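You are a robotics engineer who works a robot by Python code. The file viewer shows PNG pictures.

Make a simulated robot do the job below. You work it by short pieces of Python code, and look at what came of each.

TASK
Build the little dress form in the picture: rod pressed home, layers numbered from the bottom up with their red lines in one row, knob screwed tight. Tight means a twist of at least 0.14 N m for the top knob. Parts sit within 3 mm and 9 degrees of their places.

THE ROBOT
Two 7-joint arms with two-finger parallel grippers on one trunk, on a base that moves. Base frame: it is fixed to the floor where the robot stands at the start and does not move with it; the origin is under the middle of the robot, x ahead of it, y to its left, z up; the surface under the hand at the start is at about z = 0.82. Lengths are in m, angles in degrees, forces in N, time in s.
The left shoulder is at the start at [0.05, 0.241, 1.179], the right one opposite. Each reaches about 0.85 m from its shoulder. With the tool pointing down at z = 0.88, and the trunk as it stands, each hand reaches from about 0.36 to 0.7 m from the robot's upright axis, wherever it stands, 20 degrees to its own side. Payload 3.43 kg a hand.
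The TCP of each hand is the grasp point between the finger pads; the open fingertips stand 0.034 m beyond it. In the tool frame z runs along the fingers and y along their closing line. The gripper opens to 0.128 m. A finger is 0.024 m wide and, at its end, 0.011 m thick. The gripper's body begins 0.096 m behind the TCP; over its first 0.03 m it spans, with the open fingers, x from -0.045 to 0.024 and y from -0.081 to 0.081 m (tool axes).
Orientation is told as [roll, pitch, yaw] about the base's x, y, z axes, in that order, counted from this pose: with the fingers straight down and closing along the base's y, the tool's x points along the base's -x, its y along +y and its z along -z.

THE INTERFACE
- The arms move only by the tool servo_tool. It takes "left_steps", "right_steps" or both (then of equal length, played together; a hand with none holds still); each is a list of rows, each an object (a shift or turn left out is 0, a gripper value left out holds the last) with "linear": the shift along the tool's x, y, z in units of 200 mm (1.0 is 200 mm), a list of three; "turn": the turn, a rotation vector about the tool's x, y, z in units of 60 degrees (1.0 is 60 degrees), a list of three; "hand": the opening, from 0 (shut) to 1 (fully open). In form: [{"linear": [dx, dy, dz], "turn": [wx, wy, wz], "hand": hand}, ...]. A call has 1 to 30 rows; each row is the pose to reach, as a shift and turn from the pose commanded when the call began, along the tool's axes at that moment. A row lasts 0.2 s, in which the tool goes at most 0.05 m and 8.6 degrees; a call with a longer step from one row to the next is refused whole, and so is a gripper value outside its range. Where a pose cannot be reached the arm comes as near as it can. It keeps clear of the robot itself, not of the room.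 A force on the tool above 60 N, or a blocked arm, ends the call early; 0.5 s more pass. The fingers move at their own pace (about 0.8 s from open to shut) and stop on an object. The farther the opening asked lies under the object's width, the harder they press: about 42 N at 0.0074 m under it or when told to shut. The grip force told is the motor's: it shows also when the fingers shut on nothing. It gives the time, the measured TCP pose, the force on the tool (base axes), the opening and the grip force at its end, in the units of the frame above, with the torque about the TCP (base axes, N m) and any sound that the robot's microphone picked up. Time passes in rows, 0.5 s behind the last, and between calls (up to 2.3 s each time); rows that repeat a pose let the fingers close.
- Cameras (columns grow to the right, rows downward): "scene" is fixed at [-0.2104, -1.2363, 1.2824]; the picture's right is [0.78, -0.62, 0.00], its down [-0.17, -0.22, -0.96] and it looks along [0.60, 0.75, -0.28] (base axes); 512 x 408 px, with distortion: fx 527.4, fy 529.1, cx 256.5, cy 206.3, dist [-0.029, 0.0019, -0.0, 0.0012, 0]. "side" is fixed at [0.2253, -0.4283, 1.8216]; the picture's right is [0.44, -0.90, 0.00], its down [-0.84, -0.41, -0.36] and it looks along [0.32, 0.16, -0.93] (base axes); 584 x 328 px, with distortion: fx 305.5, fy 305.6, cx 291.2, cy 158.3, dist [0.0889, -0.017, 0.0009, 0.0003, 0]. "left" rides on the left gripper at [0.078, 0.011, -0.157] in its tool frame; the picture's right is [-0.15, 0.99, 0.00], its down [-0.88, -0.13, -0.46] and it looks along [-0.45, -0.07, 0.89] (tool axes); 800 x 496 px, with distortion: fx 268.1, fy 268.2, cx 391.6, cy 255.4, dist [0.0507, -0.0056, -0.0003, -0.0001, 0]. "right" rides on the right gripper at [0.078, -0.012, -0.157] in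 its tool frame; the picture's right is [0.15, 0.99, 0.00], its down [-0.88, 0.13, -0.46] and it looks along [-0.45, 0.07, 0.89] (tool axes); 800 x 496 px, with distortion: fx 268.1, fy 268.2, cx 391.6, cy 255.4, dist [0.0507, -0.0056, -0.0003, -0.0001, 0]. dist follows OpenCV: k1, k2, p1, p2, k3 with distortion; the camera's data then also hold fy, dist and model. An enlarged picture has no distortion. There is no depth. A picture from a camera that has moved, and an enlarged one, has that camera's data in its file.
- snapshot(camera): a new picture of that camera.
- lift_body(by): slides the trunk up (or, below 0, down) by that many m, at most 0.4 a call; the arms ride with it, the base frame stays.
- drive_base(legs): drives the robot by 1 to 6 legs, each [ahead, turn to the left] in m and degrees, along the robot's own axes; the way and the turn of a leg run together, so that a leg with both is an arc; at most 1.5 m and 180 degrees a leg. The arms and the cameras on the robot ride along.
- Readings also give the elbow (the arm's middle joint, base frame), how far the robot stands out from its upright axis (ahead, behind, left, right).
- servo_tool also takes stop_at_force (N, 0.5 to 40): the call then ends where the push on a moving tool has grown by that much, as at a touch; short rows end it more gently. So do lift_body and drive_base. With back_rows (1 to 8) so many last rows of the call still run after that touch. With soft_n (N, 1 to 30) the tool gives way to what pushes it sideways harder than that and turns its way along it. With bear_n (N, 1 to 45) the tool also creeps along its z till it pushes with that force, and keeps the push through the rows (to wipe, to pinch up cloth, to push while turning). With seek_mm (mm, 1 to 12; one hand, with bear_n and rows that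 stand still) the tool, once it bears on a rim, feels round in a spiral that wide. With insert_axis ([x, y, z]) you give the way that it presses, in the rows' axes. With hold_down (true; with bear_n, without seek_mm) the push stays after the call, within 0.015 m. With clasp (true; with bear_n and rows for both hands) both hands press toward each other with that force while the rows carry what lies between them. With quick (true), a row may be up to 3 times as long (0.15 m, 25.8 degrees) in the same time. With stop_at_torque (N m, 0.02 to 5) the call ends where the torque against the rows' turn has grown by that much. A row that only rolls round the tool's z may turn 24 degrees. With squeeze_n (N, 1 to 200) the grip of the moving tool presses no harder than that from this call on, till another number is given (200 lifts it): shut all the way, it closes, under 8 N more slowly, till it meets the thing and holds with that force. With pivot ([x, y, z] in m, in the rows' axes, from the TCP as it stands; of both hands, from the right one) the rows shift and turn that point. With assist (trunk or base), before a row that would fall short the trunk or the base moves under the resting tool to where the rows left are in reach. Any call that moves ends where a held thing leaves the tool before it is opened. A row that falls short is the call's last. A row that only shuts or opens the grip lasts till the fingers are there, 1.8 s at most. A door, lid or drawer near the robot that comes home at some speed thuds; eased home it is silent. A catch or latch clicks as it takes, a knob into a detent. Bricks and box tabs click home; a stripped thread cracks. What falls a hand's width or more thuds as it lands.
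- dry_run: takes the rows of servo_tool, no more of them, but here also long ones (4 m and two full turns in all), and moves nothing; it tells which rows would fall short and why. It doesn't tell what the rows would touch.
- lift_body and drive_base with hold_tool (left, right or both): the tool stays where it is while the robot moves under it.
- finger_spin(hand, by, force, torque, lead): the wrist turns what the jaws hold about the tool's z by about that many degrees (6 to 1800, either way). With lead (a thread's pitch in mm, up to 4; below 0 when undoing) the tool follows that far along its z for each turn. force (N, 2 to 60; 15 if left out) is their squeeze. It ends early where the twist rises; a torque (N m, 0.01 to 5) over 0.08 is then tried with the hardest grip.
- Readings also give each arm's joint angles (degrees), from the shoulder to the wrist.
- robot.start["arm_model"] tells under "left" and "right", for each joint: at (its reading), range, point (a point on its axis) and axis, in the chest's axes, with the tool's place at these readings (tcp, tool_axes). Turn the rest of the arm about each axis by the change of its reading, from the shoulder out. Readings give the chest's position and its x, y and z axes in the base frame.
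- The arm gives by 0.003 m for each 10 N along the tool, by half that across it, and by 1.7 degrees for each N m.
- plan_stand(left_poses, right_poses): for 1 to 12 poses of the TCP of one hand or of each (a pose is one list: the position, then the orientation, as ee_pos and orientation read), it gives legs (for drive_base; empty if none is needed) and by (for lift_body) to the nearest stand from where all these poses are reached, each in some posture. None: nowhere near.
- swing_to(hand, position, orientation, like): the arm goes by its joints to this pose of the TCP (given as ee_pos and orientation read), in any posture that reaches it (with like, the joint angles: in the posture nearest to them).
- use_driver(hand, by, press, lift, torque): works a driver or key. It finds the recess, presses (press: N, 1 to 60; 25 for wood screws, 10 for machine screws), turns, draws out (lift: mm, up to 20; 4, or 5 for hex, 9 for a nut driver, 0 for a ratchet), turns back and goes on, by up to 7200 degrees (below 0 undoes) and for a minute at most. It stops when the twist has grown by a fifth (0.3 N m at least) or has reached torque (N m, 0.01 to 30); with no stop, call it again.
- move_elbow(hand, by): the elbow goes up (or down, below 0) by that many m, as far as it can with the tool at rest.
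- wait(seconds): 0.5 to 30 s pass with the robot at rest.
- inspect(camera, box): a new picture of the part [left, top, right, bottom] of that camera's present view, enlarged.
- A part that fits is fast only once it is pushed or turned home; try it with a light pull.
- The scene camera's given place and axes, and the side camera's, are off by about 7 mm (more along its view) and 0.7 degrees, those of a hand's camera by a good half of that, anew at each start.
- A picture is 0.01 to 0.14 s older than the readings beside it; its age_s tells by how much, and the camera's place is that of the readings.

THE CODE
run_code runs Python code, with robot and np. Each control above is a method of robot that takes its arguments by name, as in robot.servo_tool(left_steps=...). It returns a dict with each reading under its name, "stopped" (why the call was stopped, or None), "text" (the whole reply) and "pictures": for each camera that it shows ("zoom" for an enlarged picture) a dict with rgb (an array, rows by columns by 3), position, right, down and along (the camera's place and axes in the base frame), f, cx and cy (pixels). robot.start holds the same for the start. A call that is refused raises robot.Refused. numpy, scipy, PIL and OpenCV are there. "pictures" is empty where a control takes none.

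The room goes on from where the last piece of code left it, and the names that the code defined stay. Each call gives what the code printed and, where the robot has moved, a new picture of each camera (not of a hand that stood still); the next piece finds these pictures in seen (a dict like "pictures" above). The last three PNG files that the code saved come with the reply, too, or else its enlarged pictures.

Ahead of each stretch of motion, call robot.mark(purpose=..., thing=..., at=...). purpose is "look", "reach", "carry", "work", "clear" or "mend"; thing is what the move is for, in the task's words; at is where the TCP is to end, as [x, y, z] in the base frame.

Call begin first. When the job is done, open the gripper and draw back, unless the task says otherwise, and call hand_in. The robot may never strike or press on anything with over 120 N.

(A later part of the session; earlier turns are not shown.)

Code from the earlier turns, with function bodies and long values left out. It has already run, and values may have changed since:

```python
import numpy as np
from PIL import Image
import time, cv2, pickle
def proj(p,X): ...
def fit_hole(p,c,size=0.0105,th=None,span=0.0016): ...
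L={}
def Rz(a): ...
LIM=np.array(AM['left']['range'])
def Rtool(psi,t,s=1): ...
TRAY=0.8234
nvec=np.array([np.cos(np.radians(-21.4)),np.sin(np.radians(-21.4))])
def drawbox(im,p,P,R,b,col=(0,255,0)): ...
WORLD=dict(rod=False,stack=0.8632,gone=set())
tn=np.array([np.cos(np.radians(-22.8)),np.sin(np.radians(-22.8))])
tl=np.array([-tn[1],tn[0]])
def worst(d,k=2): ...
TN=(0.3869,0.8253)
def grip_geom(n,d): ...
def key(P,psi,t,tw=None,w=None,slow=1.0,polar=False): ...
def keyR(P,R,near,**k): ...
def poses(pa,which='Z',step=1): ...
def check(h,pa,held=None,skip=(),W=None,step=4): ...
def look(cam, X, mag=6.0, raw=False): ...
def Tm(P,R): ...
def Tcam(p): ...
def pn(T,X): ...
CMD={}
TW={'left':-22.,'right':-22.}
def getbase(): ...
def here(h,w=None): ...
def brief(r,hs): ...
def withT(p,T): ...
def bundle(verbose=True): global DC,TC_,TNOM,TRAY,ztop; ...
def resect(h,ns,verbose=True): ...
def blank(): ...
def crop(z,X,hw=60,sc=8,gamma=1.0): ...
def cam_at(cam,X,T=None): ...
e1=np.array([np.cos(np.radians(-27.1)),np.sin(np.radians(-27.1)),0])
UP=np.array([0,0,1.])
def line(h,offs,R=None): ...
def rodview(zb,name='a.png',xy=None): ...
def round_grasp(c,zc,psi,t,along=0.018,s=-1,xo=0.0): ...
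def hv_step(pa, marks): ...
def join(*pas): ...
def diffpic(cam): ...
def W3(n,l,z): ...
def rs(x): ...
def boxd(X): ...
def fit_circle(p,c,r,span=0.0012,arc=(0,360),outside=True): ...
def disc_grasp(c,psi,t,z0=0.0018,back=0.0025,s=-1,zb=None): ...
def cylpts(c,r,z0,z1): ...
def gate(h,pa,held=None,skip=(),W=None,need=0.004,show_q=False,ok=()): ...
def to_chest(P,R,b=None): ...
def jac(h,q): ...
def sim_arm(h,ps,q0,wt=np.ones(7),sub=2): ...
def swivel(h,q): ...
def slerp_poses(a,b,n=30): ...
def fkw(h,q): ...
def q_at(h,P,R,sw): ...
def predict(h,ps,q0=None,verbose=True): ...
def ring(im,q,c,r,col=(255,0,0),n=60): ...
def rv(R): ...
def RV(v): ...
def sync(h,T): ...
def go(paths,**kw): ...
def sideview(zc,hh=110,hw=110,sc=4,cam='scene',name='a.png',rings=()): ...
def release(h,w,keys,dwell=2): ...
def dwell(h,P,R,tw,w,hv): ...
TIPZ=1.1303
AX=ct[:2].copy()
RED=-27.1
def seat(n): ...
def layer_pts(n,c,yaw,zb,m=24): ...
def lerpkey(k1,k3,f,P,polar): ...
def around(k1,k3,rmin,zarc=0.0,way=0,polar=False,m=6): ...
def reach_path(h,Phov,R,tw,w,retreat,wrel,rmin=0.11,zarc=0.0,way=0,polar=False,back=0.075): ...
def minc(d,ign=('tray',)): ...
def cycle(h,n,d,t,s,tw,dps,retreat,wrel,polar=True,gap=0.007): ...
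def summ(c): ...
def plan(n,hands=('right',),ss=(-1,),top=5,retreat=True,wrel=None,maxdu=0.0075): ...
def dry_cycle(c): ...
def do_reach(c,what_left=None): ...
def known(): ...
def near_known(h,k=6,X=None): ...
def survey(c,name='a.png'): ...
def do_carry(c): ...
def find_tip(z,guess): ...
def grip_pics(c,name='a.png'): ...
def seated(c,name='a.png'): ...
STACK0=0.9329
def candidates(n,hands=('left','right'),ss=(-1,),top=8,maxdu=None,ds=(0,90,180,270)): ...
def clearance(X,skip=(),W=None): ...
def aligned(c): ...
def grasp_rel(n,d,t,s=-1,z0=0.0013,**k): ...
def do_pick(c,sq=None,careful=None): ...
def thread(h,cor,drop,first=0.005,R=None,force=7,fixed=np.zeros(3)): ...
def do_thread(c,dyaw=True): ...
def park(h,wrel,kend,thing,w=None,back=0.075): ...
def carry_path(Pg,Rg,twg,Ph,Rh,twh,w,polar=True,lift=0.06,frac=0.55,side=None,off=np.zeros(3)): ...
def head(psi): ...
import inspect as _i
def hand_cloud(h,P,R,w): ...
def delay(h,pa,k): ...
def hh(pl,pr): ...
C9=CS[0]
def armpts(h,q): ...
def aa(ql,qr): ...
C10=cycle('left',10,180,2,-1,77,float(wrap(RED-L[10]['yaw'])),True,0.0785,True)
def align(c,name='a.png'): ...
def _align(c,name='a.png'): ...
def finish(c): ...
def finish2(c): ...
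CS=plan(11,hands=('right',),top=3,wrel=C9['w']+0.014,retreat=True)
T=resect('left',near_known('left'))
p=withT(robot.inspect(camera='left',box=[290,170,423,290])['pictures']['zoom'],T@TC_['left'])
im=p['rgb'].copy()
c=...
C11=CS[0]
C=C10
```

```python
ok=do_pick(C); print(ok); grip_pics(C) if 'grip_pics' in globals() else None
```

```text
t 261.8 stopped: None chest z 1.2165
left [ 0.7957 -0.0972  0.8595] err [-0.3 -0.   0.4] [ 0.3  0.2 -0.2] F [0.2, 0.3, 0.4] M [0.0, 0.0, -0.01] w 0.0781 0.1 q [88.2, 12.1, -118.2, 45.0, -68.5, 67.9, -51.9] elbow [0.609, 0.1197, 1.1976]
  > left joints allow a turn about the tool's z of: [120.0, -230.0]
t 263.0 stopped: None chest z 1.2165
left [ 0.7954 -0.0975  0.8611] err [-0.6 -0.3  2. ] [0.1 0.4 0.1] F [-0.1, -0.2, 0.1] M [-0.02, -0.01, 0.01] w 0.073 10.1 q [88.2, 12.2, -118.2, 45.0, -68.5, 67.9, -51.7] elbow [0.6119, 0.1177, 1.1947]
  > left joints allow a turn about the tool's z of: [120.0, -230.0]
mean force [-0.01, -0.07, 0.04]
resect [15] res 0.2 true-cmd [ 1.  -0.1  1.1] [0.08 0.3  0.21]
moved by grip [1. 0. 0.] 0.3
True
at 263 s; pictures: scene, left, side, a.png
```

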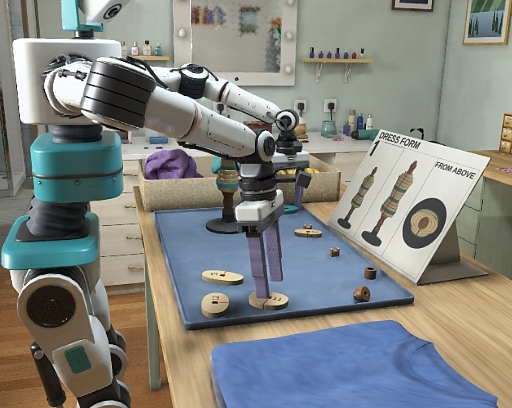

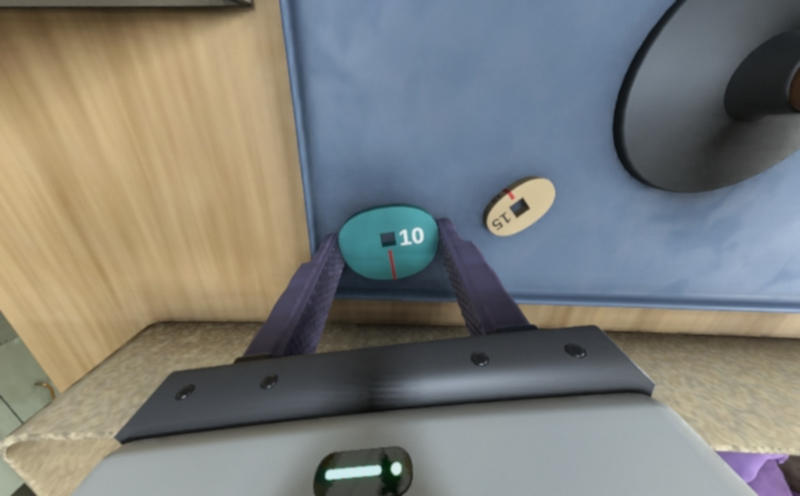

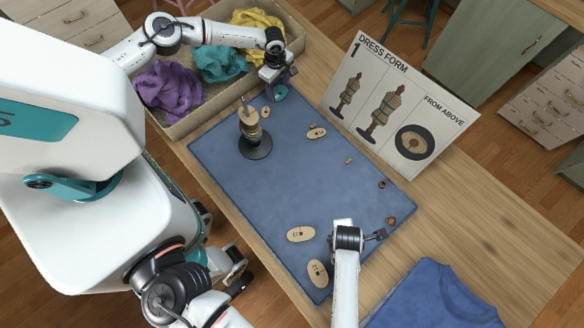

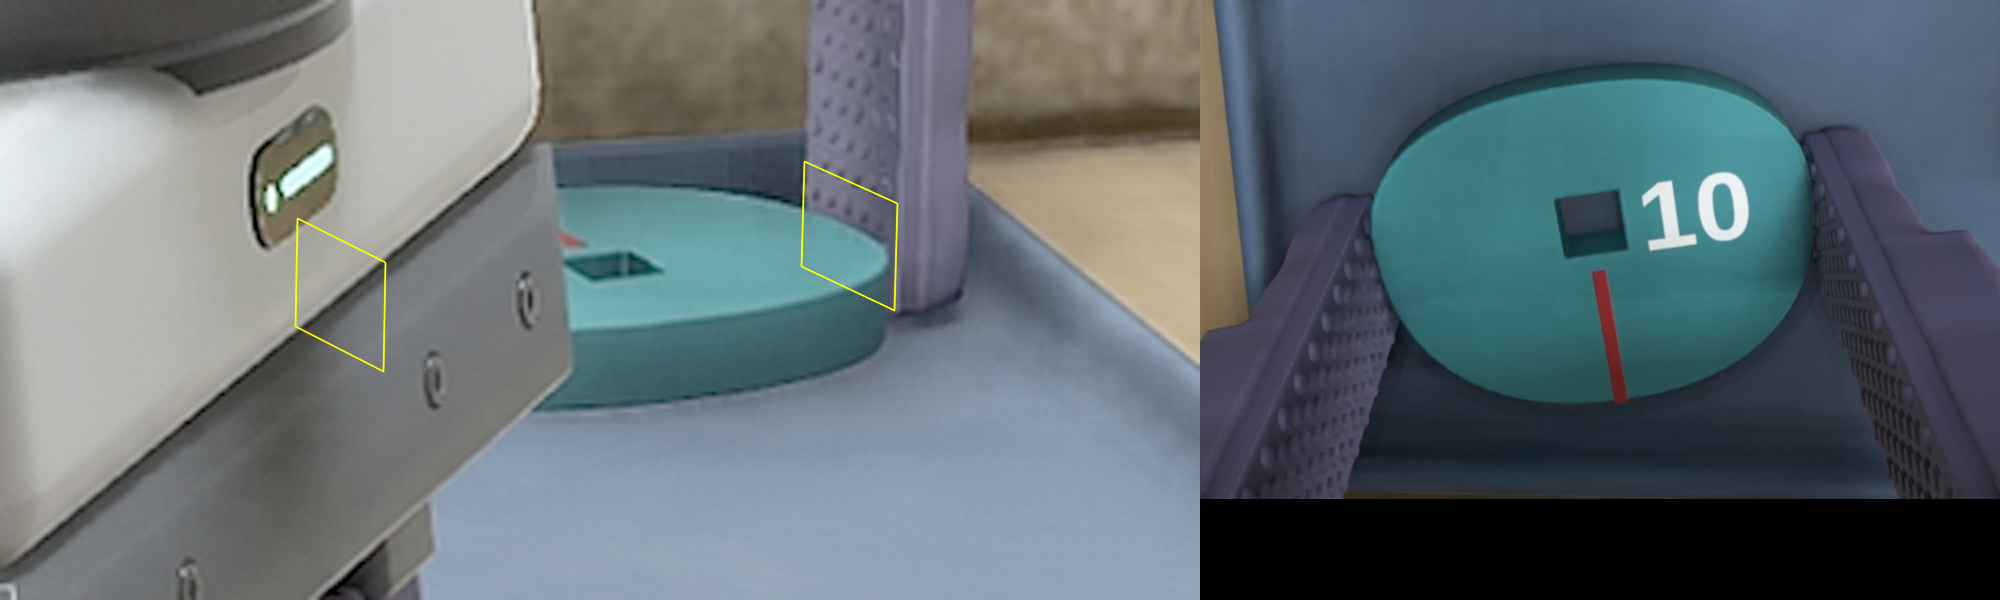

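```python
C['ckw']=dict(off=-0.01*np.r_[nvec,0]); ok=finish2(C); print(ok, C.get('short'))
```

```text
18 [('tray', 2.4), ('rim', 3.3), ('held-rim', 13.2)] every row is in reach
t 267.1 stopped: None chest z 1.2183
left [ 0.5767 -0.1198  1.1722] err [-1.1 -1.8  0.1] [0.1 0.2 0.1] F [-0.1, 0.0, -1.2] M [0.01, 0.05, 0.01] w 0.073 10.6 q [120.6, 19.8, -95.1, 89.4, -59.4, 97.0, -114.9] elbow [0.5768, 0.1717, 1.3669]
  > left joints allow a turn about the tool's z of: [60.0, -320.0]
resect [14, 13, 12, 11] res 0.5 true-cmd [-0.1 -0.5 -0.4] [0.07 0.17 0.15]
hole [ 0.5735 -0.1156  1.146 ] vs expected [0.2 0.4 0. ] yaw -27.1 size 10.3 | tip-AX [ 1.9 -1.1] 11453 | tip-hole [ 1.8 -1. ]
NOT ALIGNED / CHECK
False None
at 267 s; pictures: scene, left, side, b.png
```

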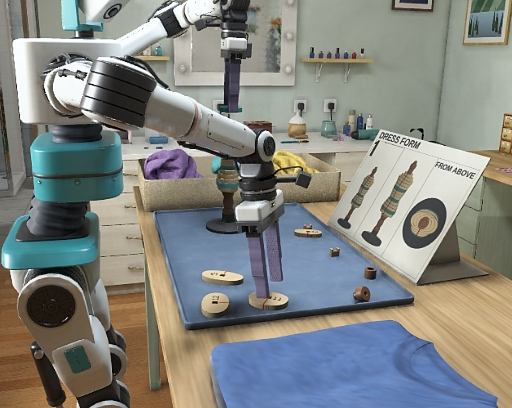

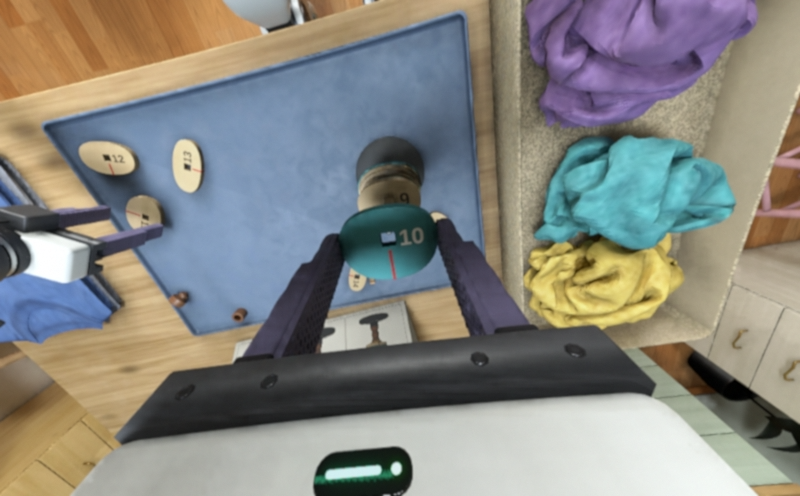

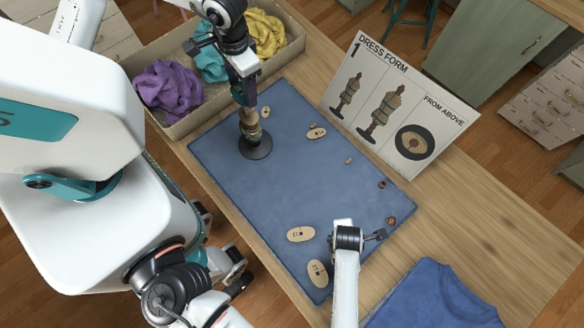

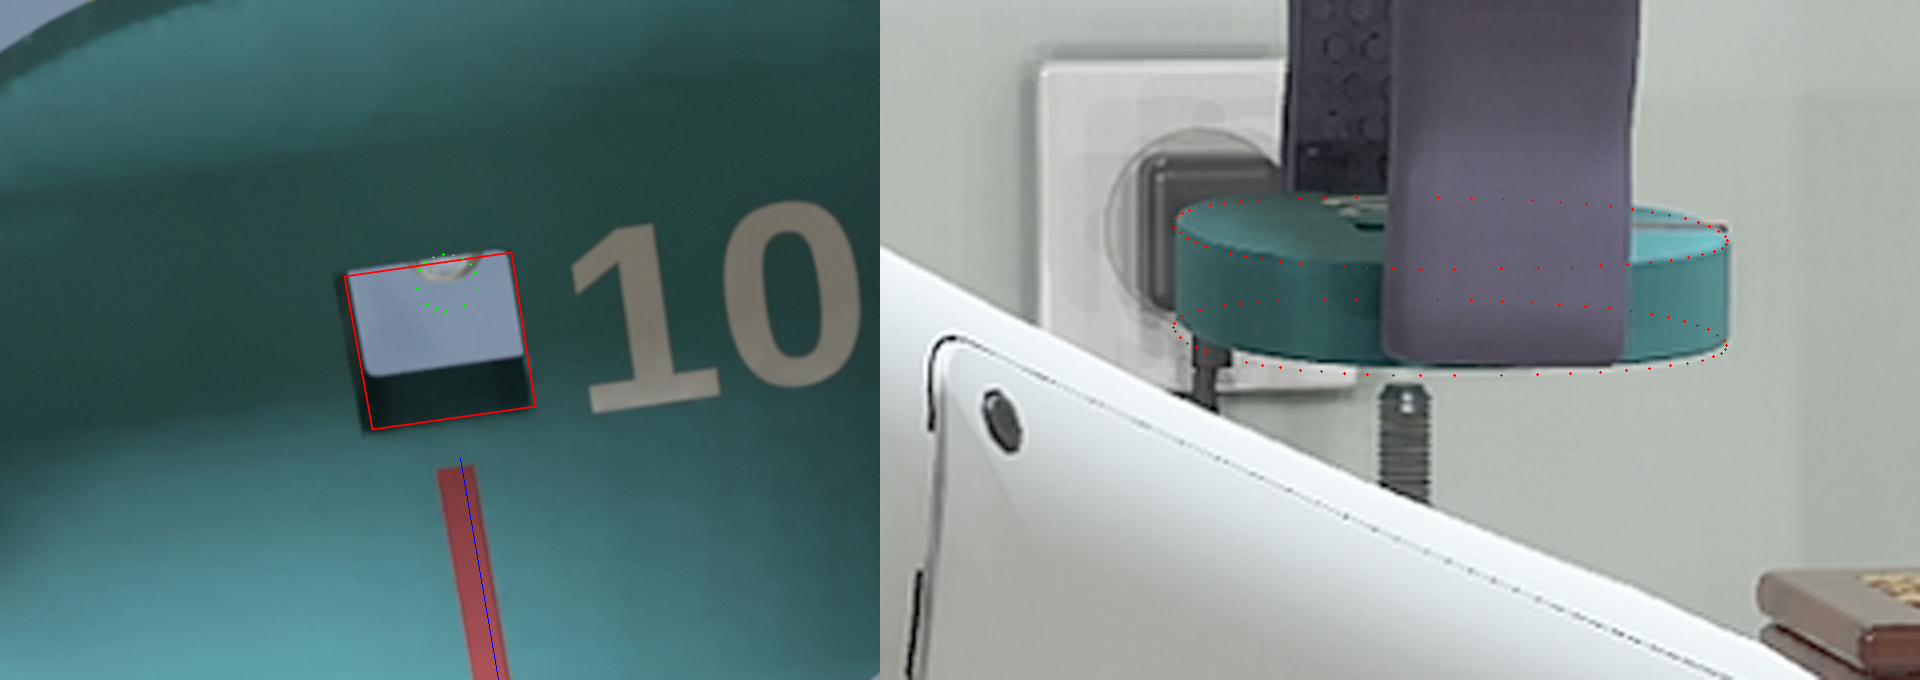

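```python
cc,yaw,tip=C['al']; C['al']=(cc,yaw,np.r_[AX,TIPZ]); assert aligned(C)
r=do_thread(C); seated(C)
WORLD['stack']=seat(11)
```

```text
t 272.0 stopped: None chest z 1.2178
left [ 0.5772 -0.119   1.0686] err [-0.5 -0.6  1.1] [ 0.1 -0.   0. ] F [2.9, -0.8, 0.7] M [-0.05, -0.08, 0.0] w 0.073 10.2 q [112.2, 21.6, -101.1, 98.7, -68.2, 85.6, -111.0] elbow [0.5969, 0.1781, 1.3232]
  > left joints allow a turn about the tool's z of: [60.0, -310.0]
went down 0.1032 of 0.1043
at 272 s; pictures: scene, left, side, a.png
```

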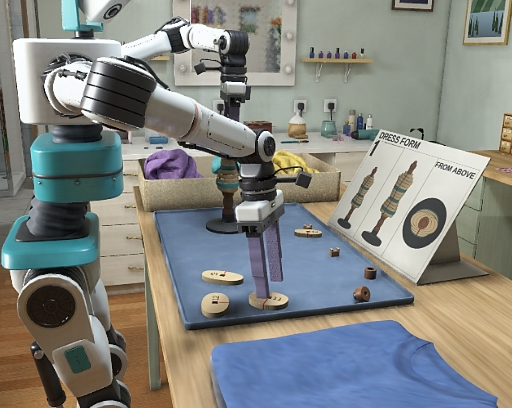

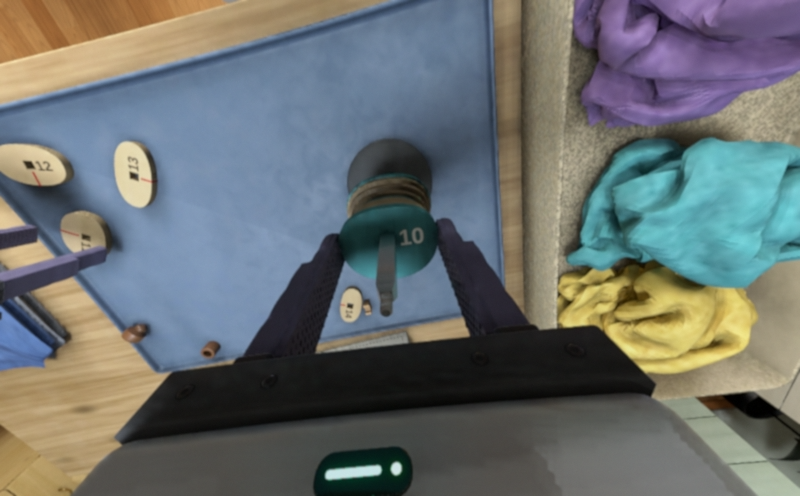

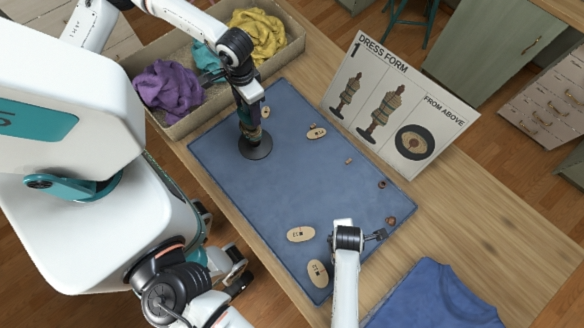

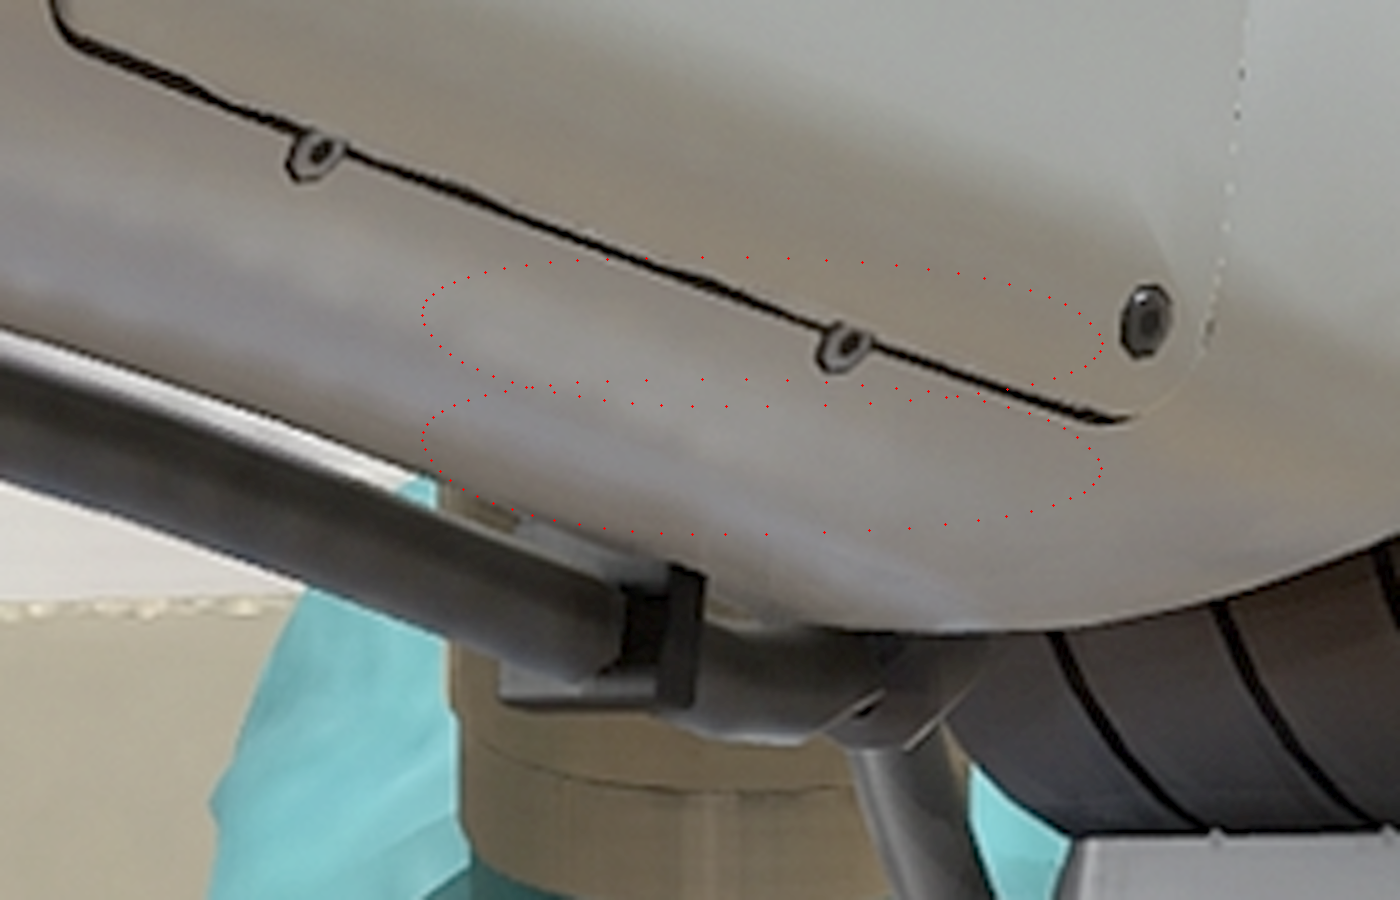

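```python
w15=grip_geom(15,270)[0]; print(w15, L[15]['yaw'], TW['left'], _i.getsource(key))
Pk=W3(0.68,0.33,1.03)
pa=park('left',C10['w']+0.012,[keyR(Pk,Rtool(L[15]['yaw']+270,18,-1),21.5)],'layer 15',w=w15+0.014)
ck=check('left',pa,W=WORLD,step=4); print(len(pa['Z']),worst(ck,4)); ql,o=predict('left',poses(pa)); print(go({'left':pa},dry=True)); print(np.round(pa['Z'],3),pa['hv'])
qr,_=predict('right',[(C11['Pg'],C11['Rg'])]+poses(C11['b'])+[(C11['Ph']-0.09*UP,C11['Rh'])])
print([aa(ql[-1],q) for q in qr][-5:], hh(poses(pa)[-1:],poses(C11['b'])+[(C11['Ph']-0.09*UP,C11['Rh'])])[-5:])
```

```text
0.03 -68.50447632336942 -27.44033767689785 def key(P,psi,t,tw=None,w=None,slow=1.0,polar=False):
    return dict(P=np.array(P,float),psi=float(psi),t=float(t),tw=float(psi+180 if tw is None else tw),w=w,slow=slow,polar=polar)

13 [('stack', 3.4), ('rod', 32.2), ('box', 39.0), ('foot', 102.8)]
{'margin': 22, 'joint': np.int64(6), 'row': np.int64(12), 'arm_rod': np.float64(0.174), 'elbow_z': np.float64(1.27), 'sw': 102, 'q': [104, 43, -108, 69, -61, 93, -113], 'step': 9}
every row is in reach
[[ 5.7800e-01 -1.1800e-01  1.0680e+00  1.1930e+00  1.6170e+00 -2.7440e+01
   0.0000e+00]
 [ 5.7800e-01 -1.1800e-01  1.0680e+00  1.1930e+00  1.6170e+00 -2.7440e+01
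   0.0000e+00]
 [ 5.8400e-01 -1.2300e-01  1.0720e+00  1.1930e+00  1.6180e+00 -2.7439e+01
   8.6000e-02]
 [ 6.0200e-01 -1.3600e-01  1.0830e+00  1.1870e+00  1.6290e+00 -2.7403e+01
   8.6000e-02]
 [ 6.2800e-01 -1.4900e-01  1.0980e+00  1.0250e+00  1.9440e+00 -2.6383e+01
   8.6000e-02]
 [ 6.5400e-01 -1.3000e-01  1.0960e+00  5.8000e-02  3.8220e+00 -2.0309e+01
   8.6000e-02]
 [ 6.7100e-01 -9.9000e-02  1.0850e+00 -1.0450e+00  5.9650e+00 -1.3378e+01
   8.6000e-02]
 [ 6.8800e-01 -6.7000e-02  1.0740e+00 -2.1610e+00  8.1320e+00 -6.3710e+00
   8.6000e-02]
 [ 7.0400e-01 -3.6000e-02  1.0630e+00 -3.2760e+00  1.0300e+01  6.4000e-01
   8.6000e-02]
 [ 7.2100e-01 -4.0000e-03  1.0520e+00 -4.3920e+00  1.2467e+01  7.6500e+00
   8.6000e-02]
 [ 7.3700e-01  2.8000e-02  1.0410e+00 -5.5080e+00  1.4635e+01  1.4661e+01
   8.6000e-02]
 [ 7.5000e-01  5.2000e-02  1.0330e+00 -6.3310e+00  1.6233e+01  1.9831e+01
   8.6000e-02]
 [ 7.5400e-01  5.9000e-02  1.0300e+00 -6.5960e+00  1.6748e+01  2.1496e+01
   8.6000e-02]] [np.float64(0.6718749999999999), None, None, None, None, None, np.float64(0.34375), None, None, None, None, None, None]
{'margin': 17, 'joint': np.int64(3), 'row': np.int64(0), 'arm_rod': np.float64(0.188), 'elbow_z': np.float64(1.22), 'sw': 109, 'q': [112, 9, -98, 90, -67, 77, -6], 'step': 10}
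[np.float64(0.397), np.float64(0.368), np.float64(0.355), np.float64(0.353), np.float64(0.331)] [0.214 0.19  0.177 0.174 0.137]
at 272 s; pictures: scene, side
```

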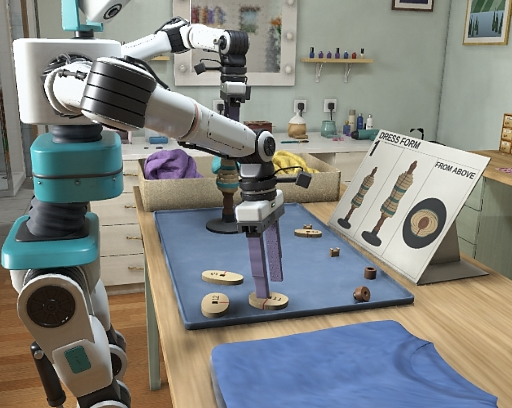

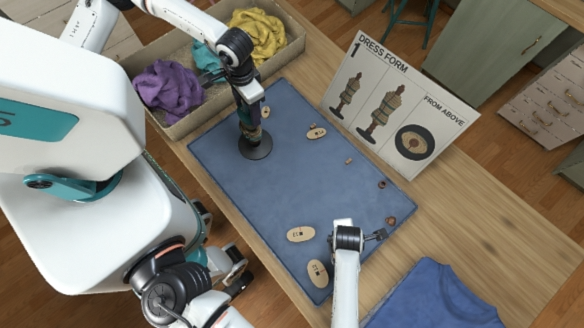

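```python
def park(h,wrel,kend,thing,w=None,back=0.075):
    k0=here(h,wrel); hz=head(TW[h]+180)
    pa=release(h,wrel,[dict(k0,P=k0['P']-back*hz+0.04*UP,slow=1.3)]+kend)
    if w is not None:
        Z=pa['Z']; i=int(np.argmax(np.linalg.norm(Z[:,:2]-Z[0,:2],axis=1)>0.08)); pa['hv'][i]=w/0.128
    return pa
pa=park('left',C10['w']+0.012,[keyR(Pk,Rtool(L[15]['yaw']+270,18,-1),21.5)],'layer 15',w=w15+0.014)
ck=check('left',pa,W=WORLD,step=4); print(len(pa['Z']),worst(ck,4)); assert minc(ck,('tray',))>0.004 and go({'left':pa},dry=True)=='every row is in reach'
robot.mark(purpose='clear',thing='layer 10',at=Pk.tolist())
r=go({'left':pa},squeeze_n=200)
C=C11; survey(C); print(dry_cycle(dict(C,a=line('right',[0*UP]))))
```

```text
13 [('stack', 5.2), ('rod', 32.2), ('box', 39.0), ('foot', 102.8)]
t 275.3 stopped: None chest z 1.217
left [0.7532 0.0596 1.0313] err [-0.3  0.5  1.3] [ 0.  -0.1  0.1] F [0.2, -0.1, 0.0] M [0.02, -0.02, -0.02] w 0.0442 0.0 q [104.8, 43.4, -108.8, 69.3, -60.3, 92.9, -112.5] elbow [0.5996, 0.2872, 1.27]
  > left joints allow a turn about the tool's z of: [60.0, -290.0]
resect [11] res 0.2 true-cmd [-0.2  1.5 -1.3] [-0.27  0.19  0.06]
layer 11 offset [-0.  0.  0.] dyaw 0.15 size 10.72 width 0.0697 wanted 0.07
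every row is in reach
at 275 s; pictures: scene, left, side, a.png
```

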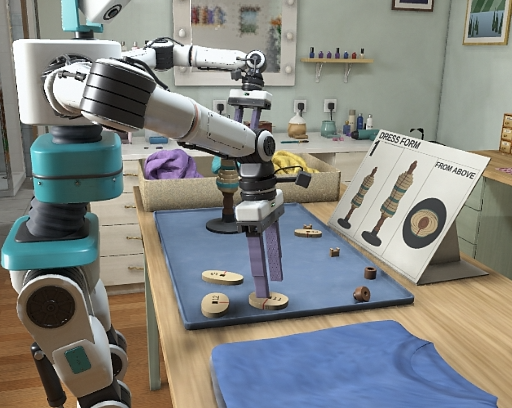

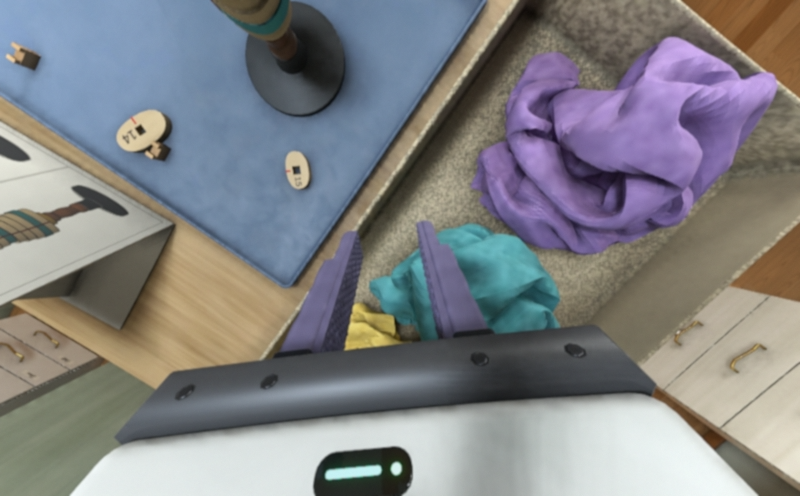

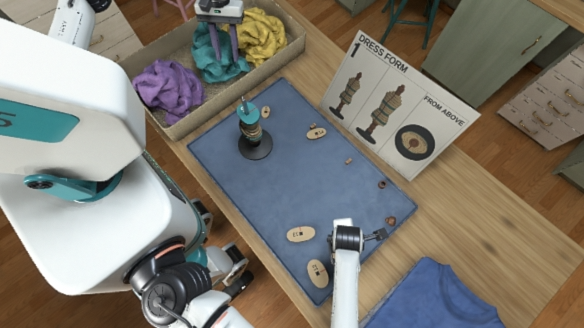

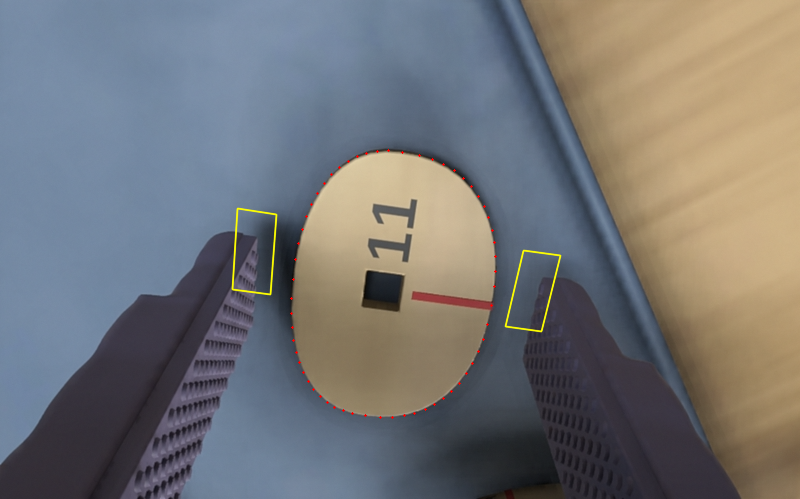

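```python
ok=finish(C); print(ok, C.get('short'))
```

```text
t 279.0 stopped: None chest z 1.2101
right [ 0.3719 -0.5342  0.8626] err [ 0.4 -1.6  2.5] [-0.1  0.3  0.1] F [0.7, 0.2, 0.2] M [-0.01, 0.0, 0.02] w 0.0549 21.0 q [101.9, 78.0, -125.9, 115.4, -107.0, 65.5, 78.0] elbow [0.0852, -0.5603, 1.2149]
  > right joints allow a turn about the tool's z of: [90.0, -250.0]
mean force [0.05, 0.02, 0.23]
resect [] res  true-cmd [ 0.2 -1.1  2.2] [-0.11  0.34  0.08]
moved by grip [-0.8 -0.3  0. ] -0.0
22 [('tray', 3.5), ('rim', 16.0), ('held-rod', 17.8)] every row is in reach
t 283.9 stopped: None chest z 1.2116
right [ 0.5762 -0.115   1.1722] err [ 0.2  1.2 -2. ] [ 0.1  0.2 -0.2] F [0.9, 0.2, -0.5] M [0.02, -0.01, -0.02] w 0.0552 20.7 q [117.6, 6.6, -89.0, 80.8, -62.3, 90.3, -8.6] elbow [0.3752, -0.3711, 1.3536]
  > right joints allow a turn about the tool's z of: [210.0, -170.0]
resect [15, 14] res 0.5 true-cmd [ 0.4  0.7 -1.5] [ 0.15  0.18 -0.17]
hole [ 0.5733 -0.1146  1.1448] vs expected [-0.4  0.2  0. ] yaw -27.1 size 10.43 | tip-AX [ 0.  -0.6] 30613 | tip-hole [ 0.1 -1.6]
t 288.3 stopped: None chest z 1.2117
right [ 0.5761 -0.1158  1.0811] err [-0.3  0.3  0.5] [-0.1  0.3 -0.2] F [-1.7, -2.1, 0.4] M [-0.08, 0.08, 0.02] w 0.0552 20.0 q [109.8, 8.2, -94.5, 89.2, -69.8, 81.1, -5.1] elbow [0.3844, -0.3856, 1.3123]
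  > right joints allow a turn about the tool's z of: [220.0, -170.0]
went down 0.0915 of 0.0921
True 0.0005335127468130418
at 288 s; pictures: scene, right, side, b.png, a.png
```

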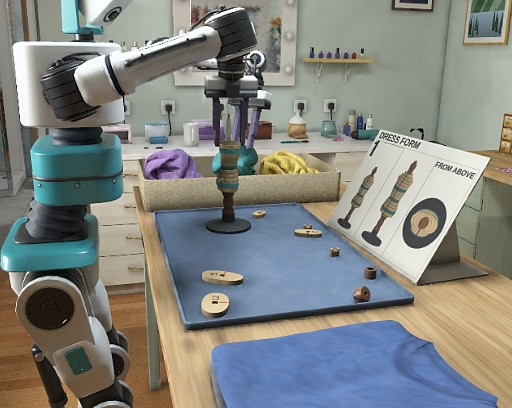

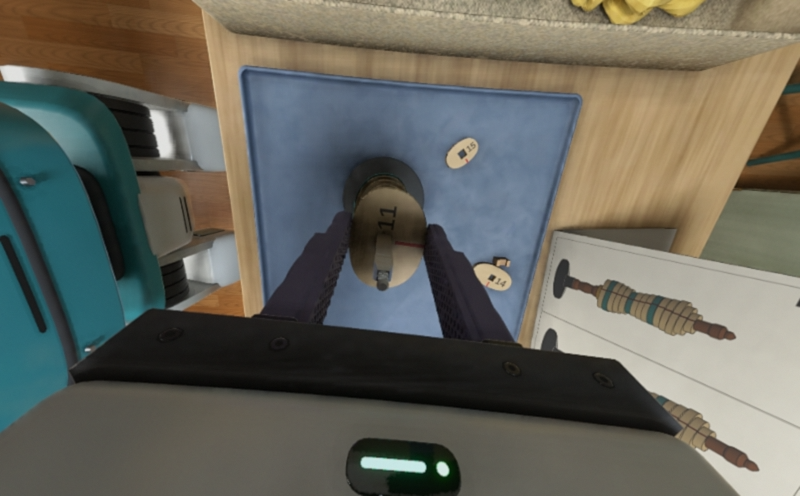

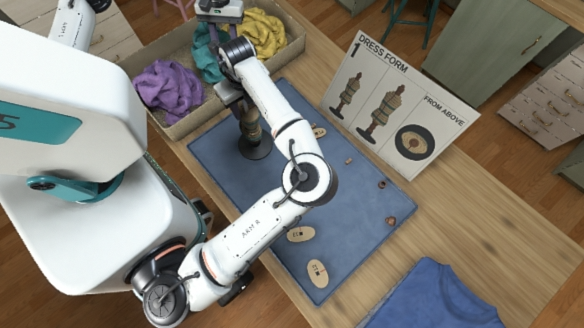

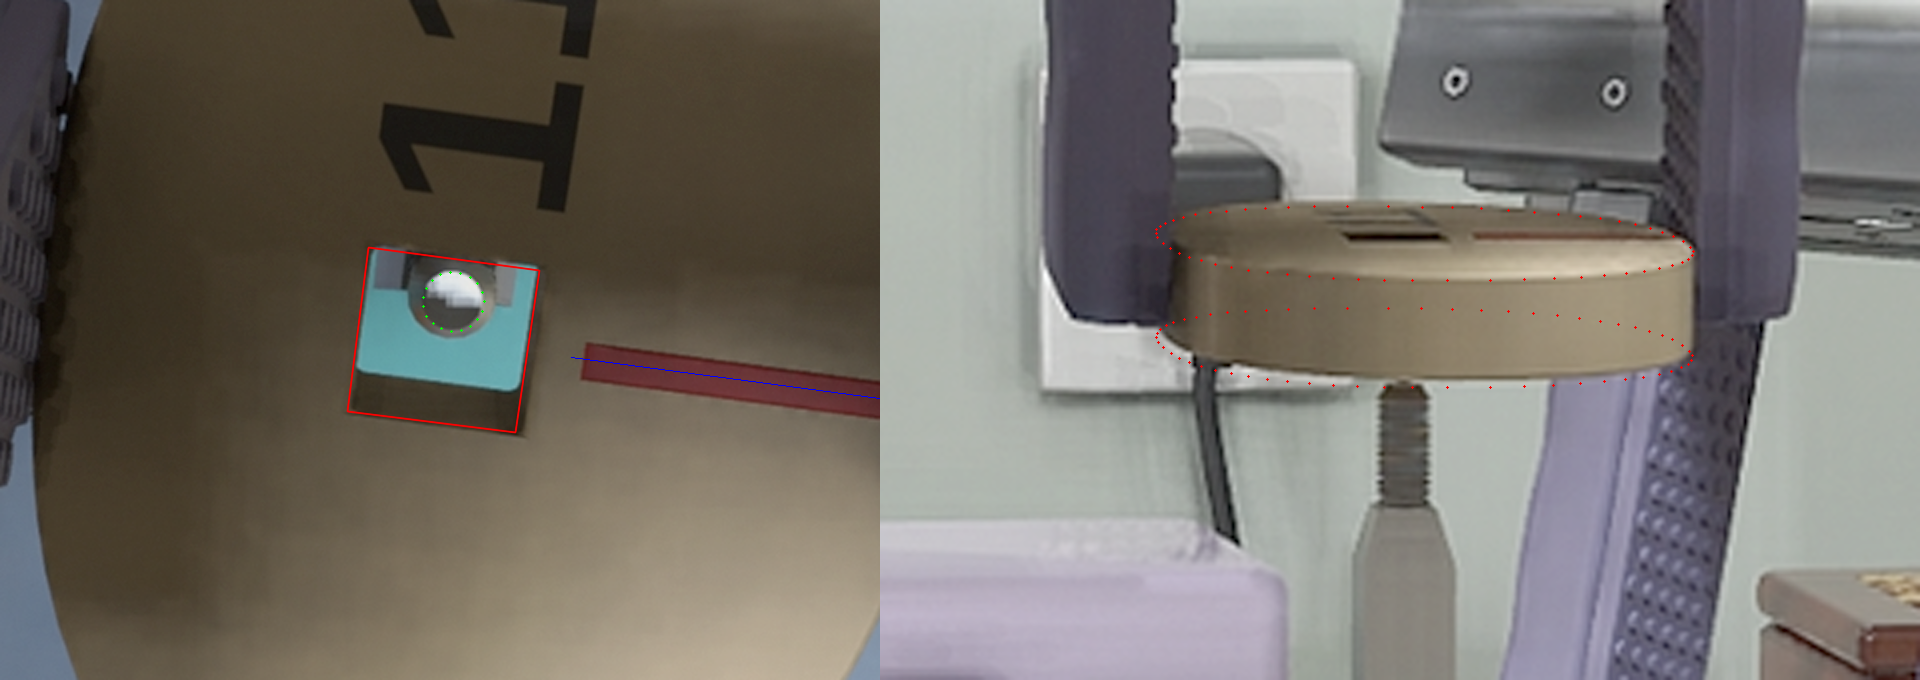

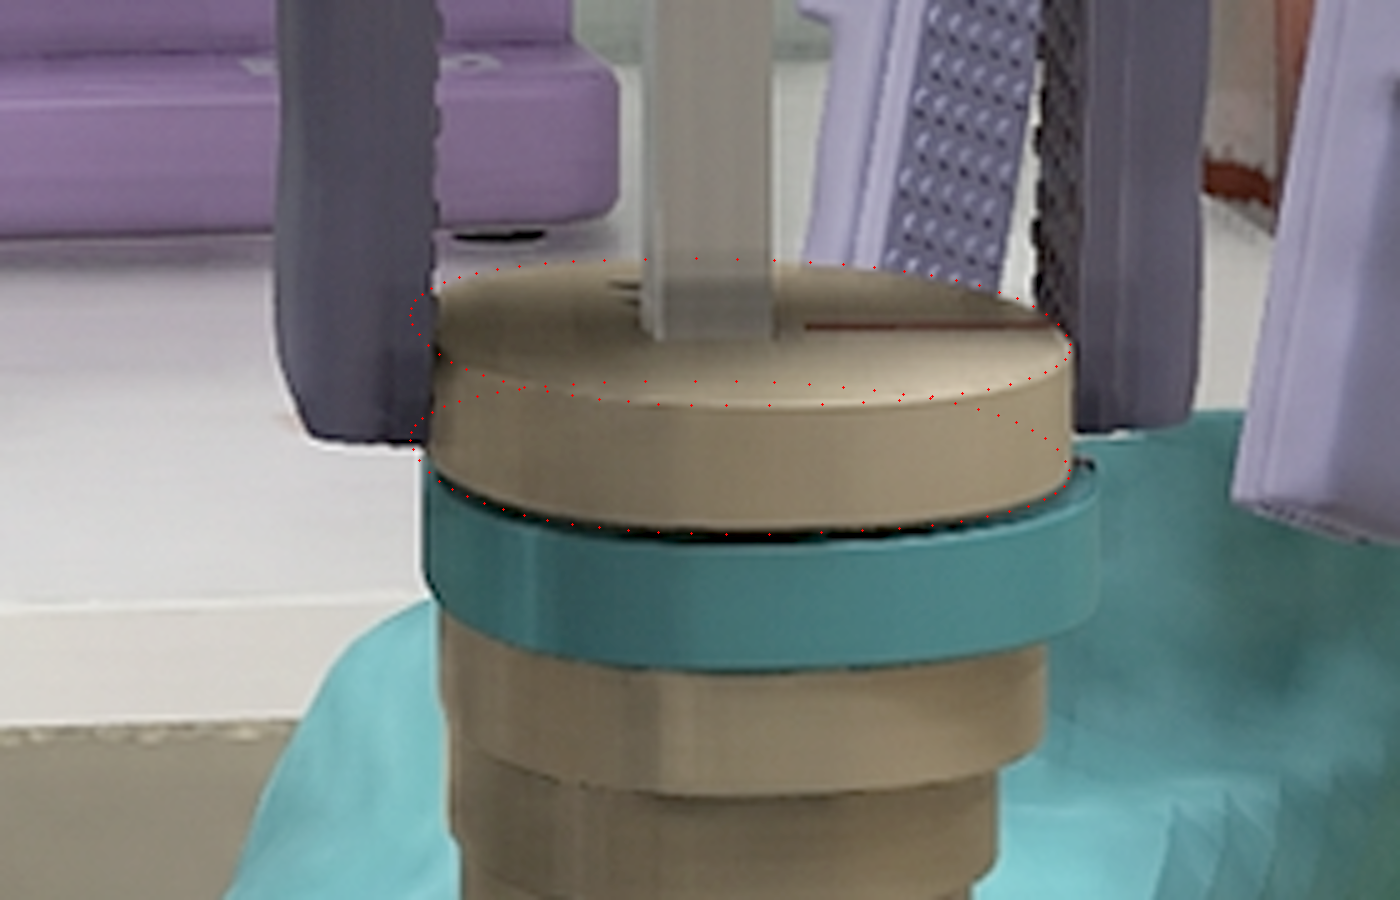

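```python
WORLD['stack']=seat(12); STACK0_old=STACK0; STACK0=STACK0-0.0007; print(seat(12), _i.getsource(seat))
CS=plan(12,hands=('right',),top=4,wrel=C11['w']+0.014,retreat=True)
for i,c in enumerate(CS): print(i,dry_cycle(c),worst(check('right',c['a'],W=WORLD,step=4),3))
```

```text
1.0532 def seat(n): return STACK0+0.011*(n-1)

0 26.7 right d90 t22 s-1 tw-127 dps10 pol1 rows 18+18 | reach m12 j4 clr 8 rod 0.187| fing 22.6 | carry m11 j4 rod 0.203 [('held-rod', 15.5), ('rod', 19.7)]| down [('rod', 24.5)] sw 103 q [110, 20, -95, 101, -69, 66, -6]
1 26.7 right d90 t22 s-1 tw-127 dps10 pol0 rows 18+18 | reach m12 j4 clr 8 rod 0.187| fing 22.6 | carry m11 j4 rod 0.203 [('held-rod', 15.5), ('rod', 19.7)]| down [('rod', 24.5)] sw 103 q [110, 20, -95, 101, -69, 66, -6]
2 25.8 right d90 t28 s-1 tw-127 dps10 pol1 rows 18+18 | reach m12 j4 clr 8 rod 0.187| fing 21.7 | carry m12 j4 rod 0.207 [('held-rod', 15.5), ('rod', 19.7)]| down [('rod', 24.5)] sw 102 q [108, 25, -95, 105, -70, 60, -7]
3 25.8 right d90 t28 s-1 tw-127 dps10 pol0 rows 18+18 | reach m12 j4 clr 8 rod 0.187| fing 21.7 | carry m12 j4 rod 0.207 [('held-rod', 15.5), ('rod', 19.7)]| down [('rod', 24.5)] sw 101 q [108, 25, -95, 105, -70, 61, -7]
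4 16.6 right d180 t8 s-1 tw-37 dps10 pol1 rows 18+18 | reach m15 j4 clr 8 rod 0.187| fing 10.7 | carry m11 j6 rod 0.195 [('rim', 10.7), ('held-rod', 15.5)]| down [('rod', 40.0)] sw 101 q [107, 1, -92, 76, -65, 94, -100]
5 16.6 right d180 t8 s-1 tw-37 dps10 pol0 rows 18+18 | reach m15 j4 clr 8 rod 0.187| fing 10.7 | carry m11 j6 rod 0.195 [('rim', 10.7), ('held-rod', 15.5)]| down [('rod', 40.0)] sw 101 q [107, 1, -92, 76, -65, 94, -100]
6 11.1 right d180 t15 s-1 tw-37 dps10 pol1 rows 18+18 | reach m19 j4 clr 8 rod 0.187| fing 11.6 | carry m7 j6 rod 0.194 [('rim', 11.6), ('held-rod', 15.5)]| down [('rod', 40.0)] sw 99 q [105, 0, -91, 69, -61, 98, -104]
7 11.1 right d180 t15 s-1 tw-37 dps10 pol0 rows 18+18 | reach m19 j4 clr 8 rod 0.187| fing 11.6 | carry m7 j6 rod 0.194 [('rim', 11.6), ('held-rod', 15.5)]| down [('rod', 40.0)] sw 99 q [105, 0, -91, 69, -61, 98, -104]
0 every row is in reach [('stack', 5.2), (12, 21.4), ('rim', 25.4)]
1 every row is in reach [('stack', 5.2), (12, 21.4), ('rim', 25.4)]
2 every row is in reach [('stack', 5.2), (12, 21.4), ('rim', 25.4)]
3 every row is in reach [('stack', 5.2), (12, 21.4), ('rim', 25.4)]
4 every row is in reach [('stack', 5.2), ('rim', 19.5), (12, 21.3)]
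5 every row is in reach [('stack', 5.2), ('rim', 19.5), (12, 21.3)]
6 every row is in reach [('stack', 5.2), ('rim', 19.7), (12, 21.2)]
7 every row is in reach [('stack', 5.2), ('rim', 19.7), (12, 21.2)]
at 288 s; pictures: scene, side
```

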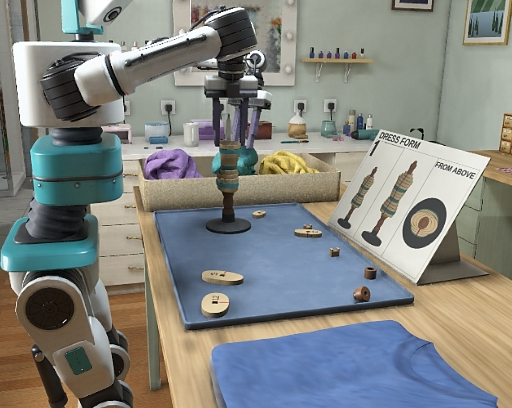

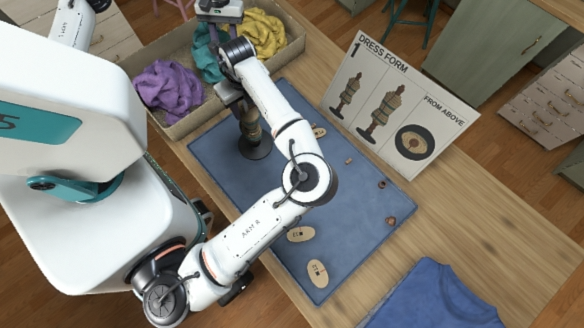

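```python
C=C12=CS[0]; r=do_reach(C); survey(C)
```

```text
t 292.8 stopped: None chest z 1.2113
right [ 0.2756 -0.495   0.8921] err [-0.2 -1.   1.4] [ 0.  -0.   0.4] F [0.2, -0.2, -0.2] M [0.0, -0.01, 0.01] w 0.0649 0.0 q [97.7, 108.0, -115.8, 119.9, -80.6, 65.7, -68.4] elbow [-0.0612, -0.5013, 1.1911]
  > right joints allow a turn about the tool's z of: [240.0, -100.0]
resect [12, 13] res 0.3 true-cmd [ 0.6 -0.7  0.8] [-0.06 -0.09  0.36]
layer 12 offset [-0. -0.  0.] dyaw -0.02 size 10.89 width 0.0649 wanted 0.065
at 293 s; pictures: scene, right, side, a.png
```

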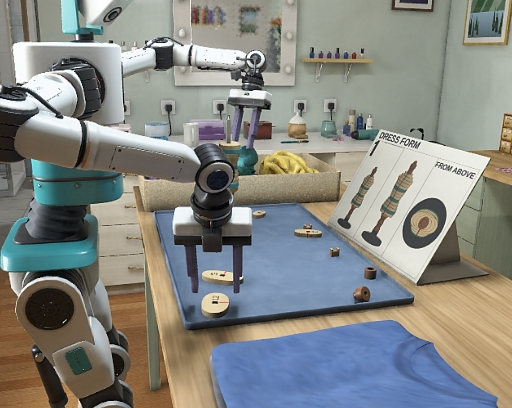

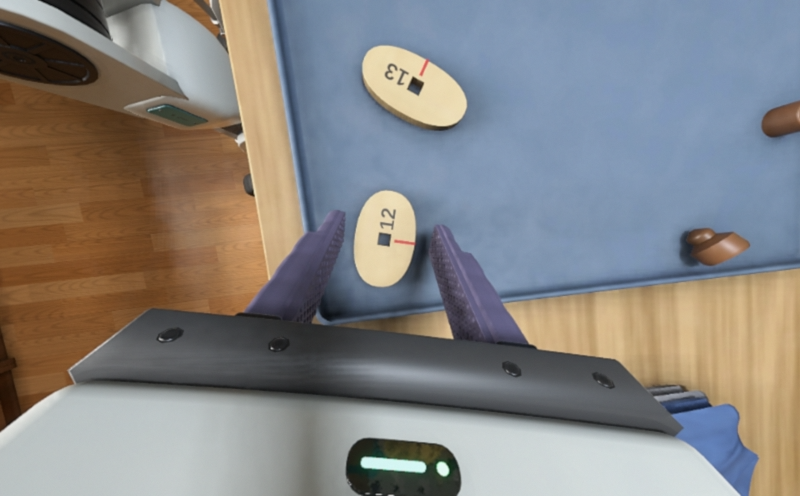

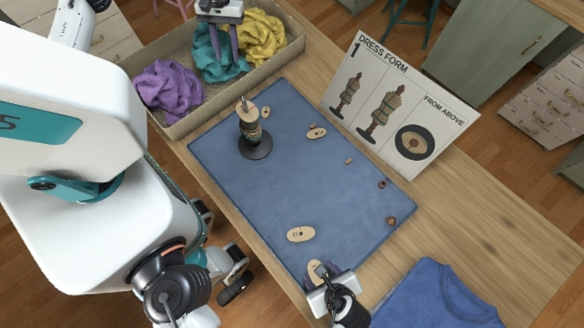

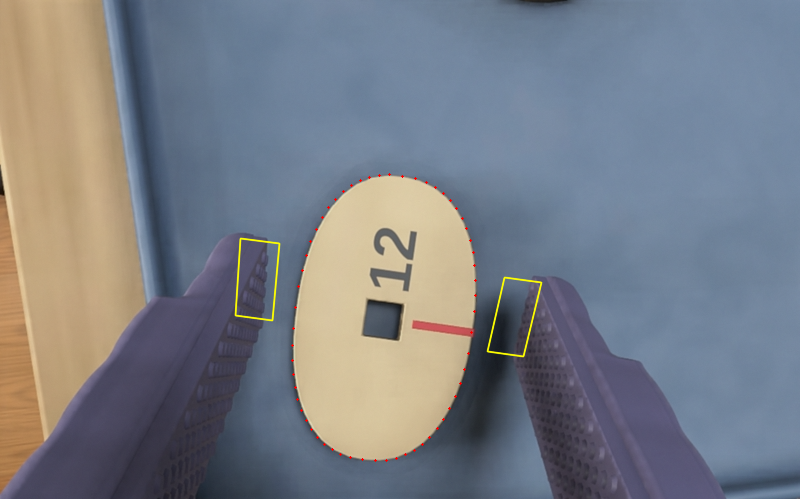

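```python
KX=np.array([0.533,-0.628,0.838]); KV=[cam_at('right',KX,C['T']@TC_['right'])]
ok=finish(C); print(ok, C.get('short'))
```

```text
t 295.6 stopped: None chest z 1.2111
right [ 0.2751 -0.4938  0.8607] err [-0.7  0.2 -0. ] [-0.1  0.1  0.3] F [0.3, -0.1, -0.8] M [0.03, -0.01, 0.01] w 0.0498 20.4 q [95.1, 105.6, -120.2, 117.6, -81.4, 59.2, -70.1] elbow [-0.0512, -0.5091, 1.1937]
  > right joints allow a turn about the tool's z of: [240.0, -100.0]
mean force [0.1, -0.01, 0.41]
resect [13] res 0.1 true-cmd [-0.8 -0.5 -0. ] [-0.1   0.03  0.25]
moved by grip [-0.4  0.2  0. ] 0.1
18 [('tray', 1.3), ('held-rod', 15.4), ('rod', 19.7)] every row is in reach
t 299.5 stopped: None chest z 1.2119
right [ 0.5715 -0.121   1.1738] err [0.9 1.4 1.2] [0.3 0.2 0.2] F [-0.8, 0.3, 0.6] M [0.01, -0.04, 0.0] w 0.0498 20.0 q [117.5, 18.6, -91.0, 93.2, -59.5, 74.5, -10.2] elbow [0.3393, -0.4293, 1.3507]
  > right joints allow a turn about the tool's z of: [230.0, -170.0]
resect [15] res 0.2 true-cmd [ 1.5  0.3 -0.1] [0.28 0.1  0.17]
hole [ 0.5749 -0.1151  1.1462] vs expected [ 0.1 -0.   0. ] yaw -27.2 size 10.83 | tip-AX [ 0.4 -0.3] 96831 | tip-hole [-1.1 -0.7]
t 303.5 stopped: None chest z 1.212
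right [ 0.5701 -0.122   1.0899] err [-1.6  0.3  0.6] [0.3 0.1 0.2] F [0.3, 0.1, 2.0] M [-0.03, -0.02, -0.03] w 0.0498 20.6 q [110.7, 20.1, -96.3, 100.6, -67.9, 65.6, -7.3] elbow [0.3488, -0.4392, 1.3143]
  > right joints allow a turn about the tool's z of: [230.0, -170.0]
went down 0.0826 of 0.0832
True 0.0005943101166029641
at 304 s; pictures: scene, right, side, b.png, a.png
```

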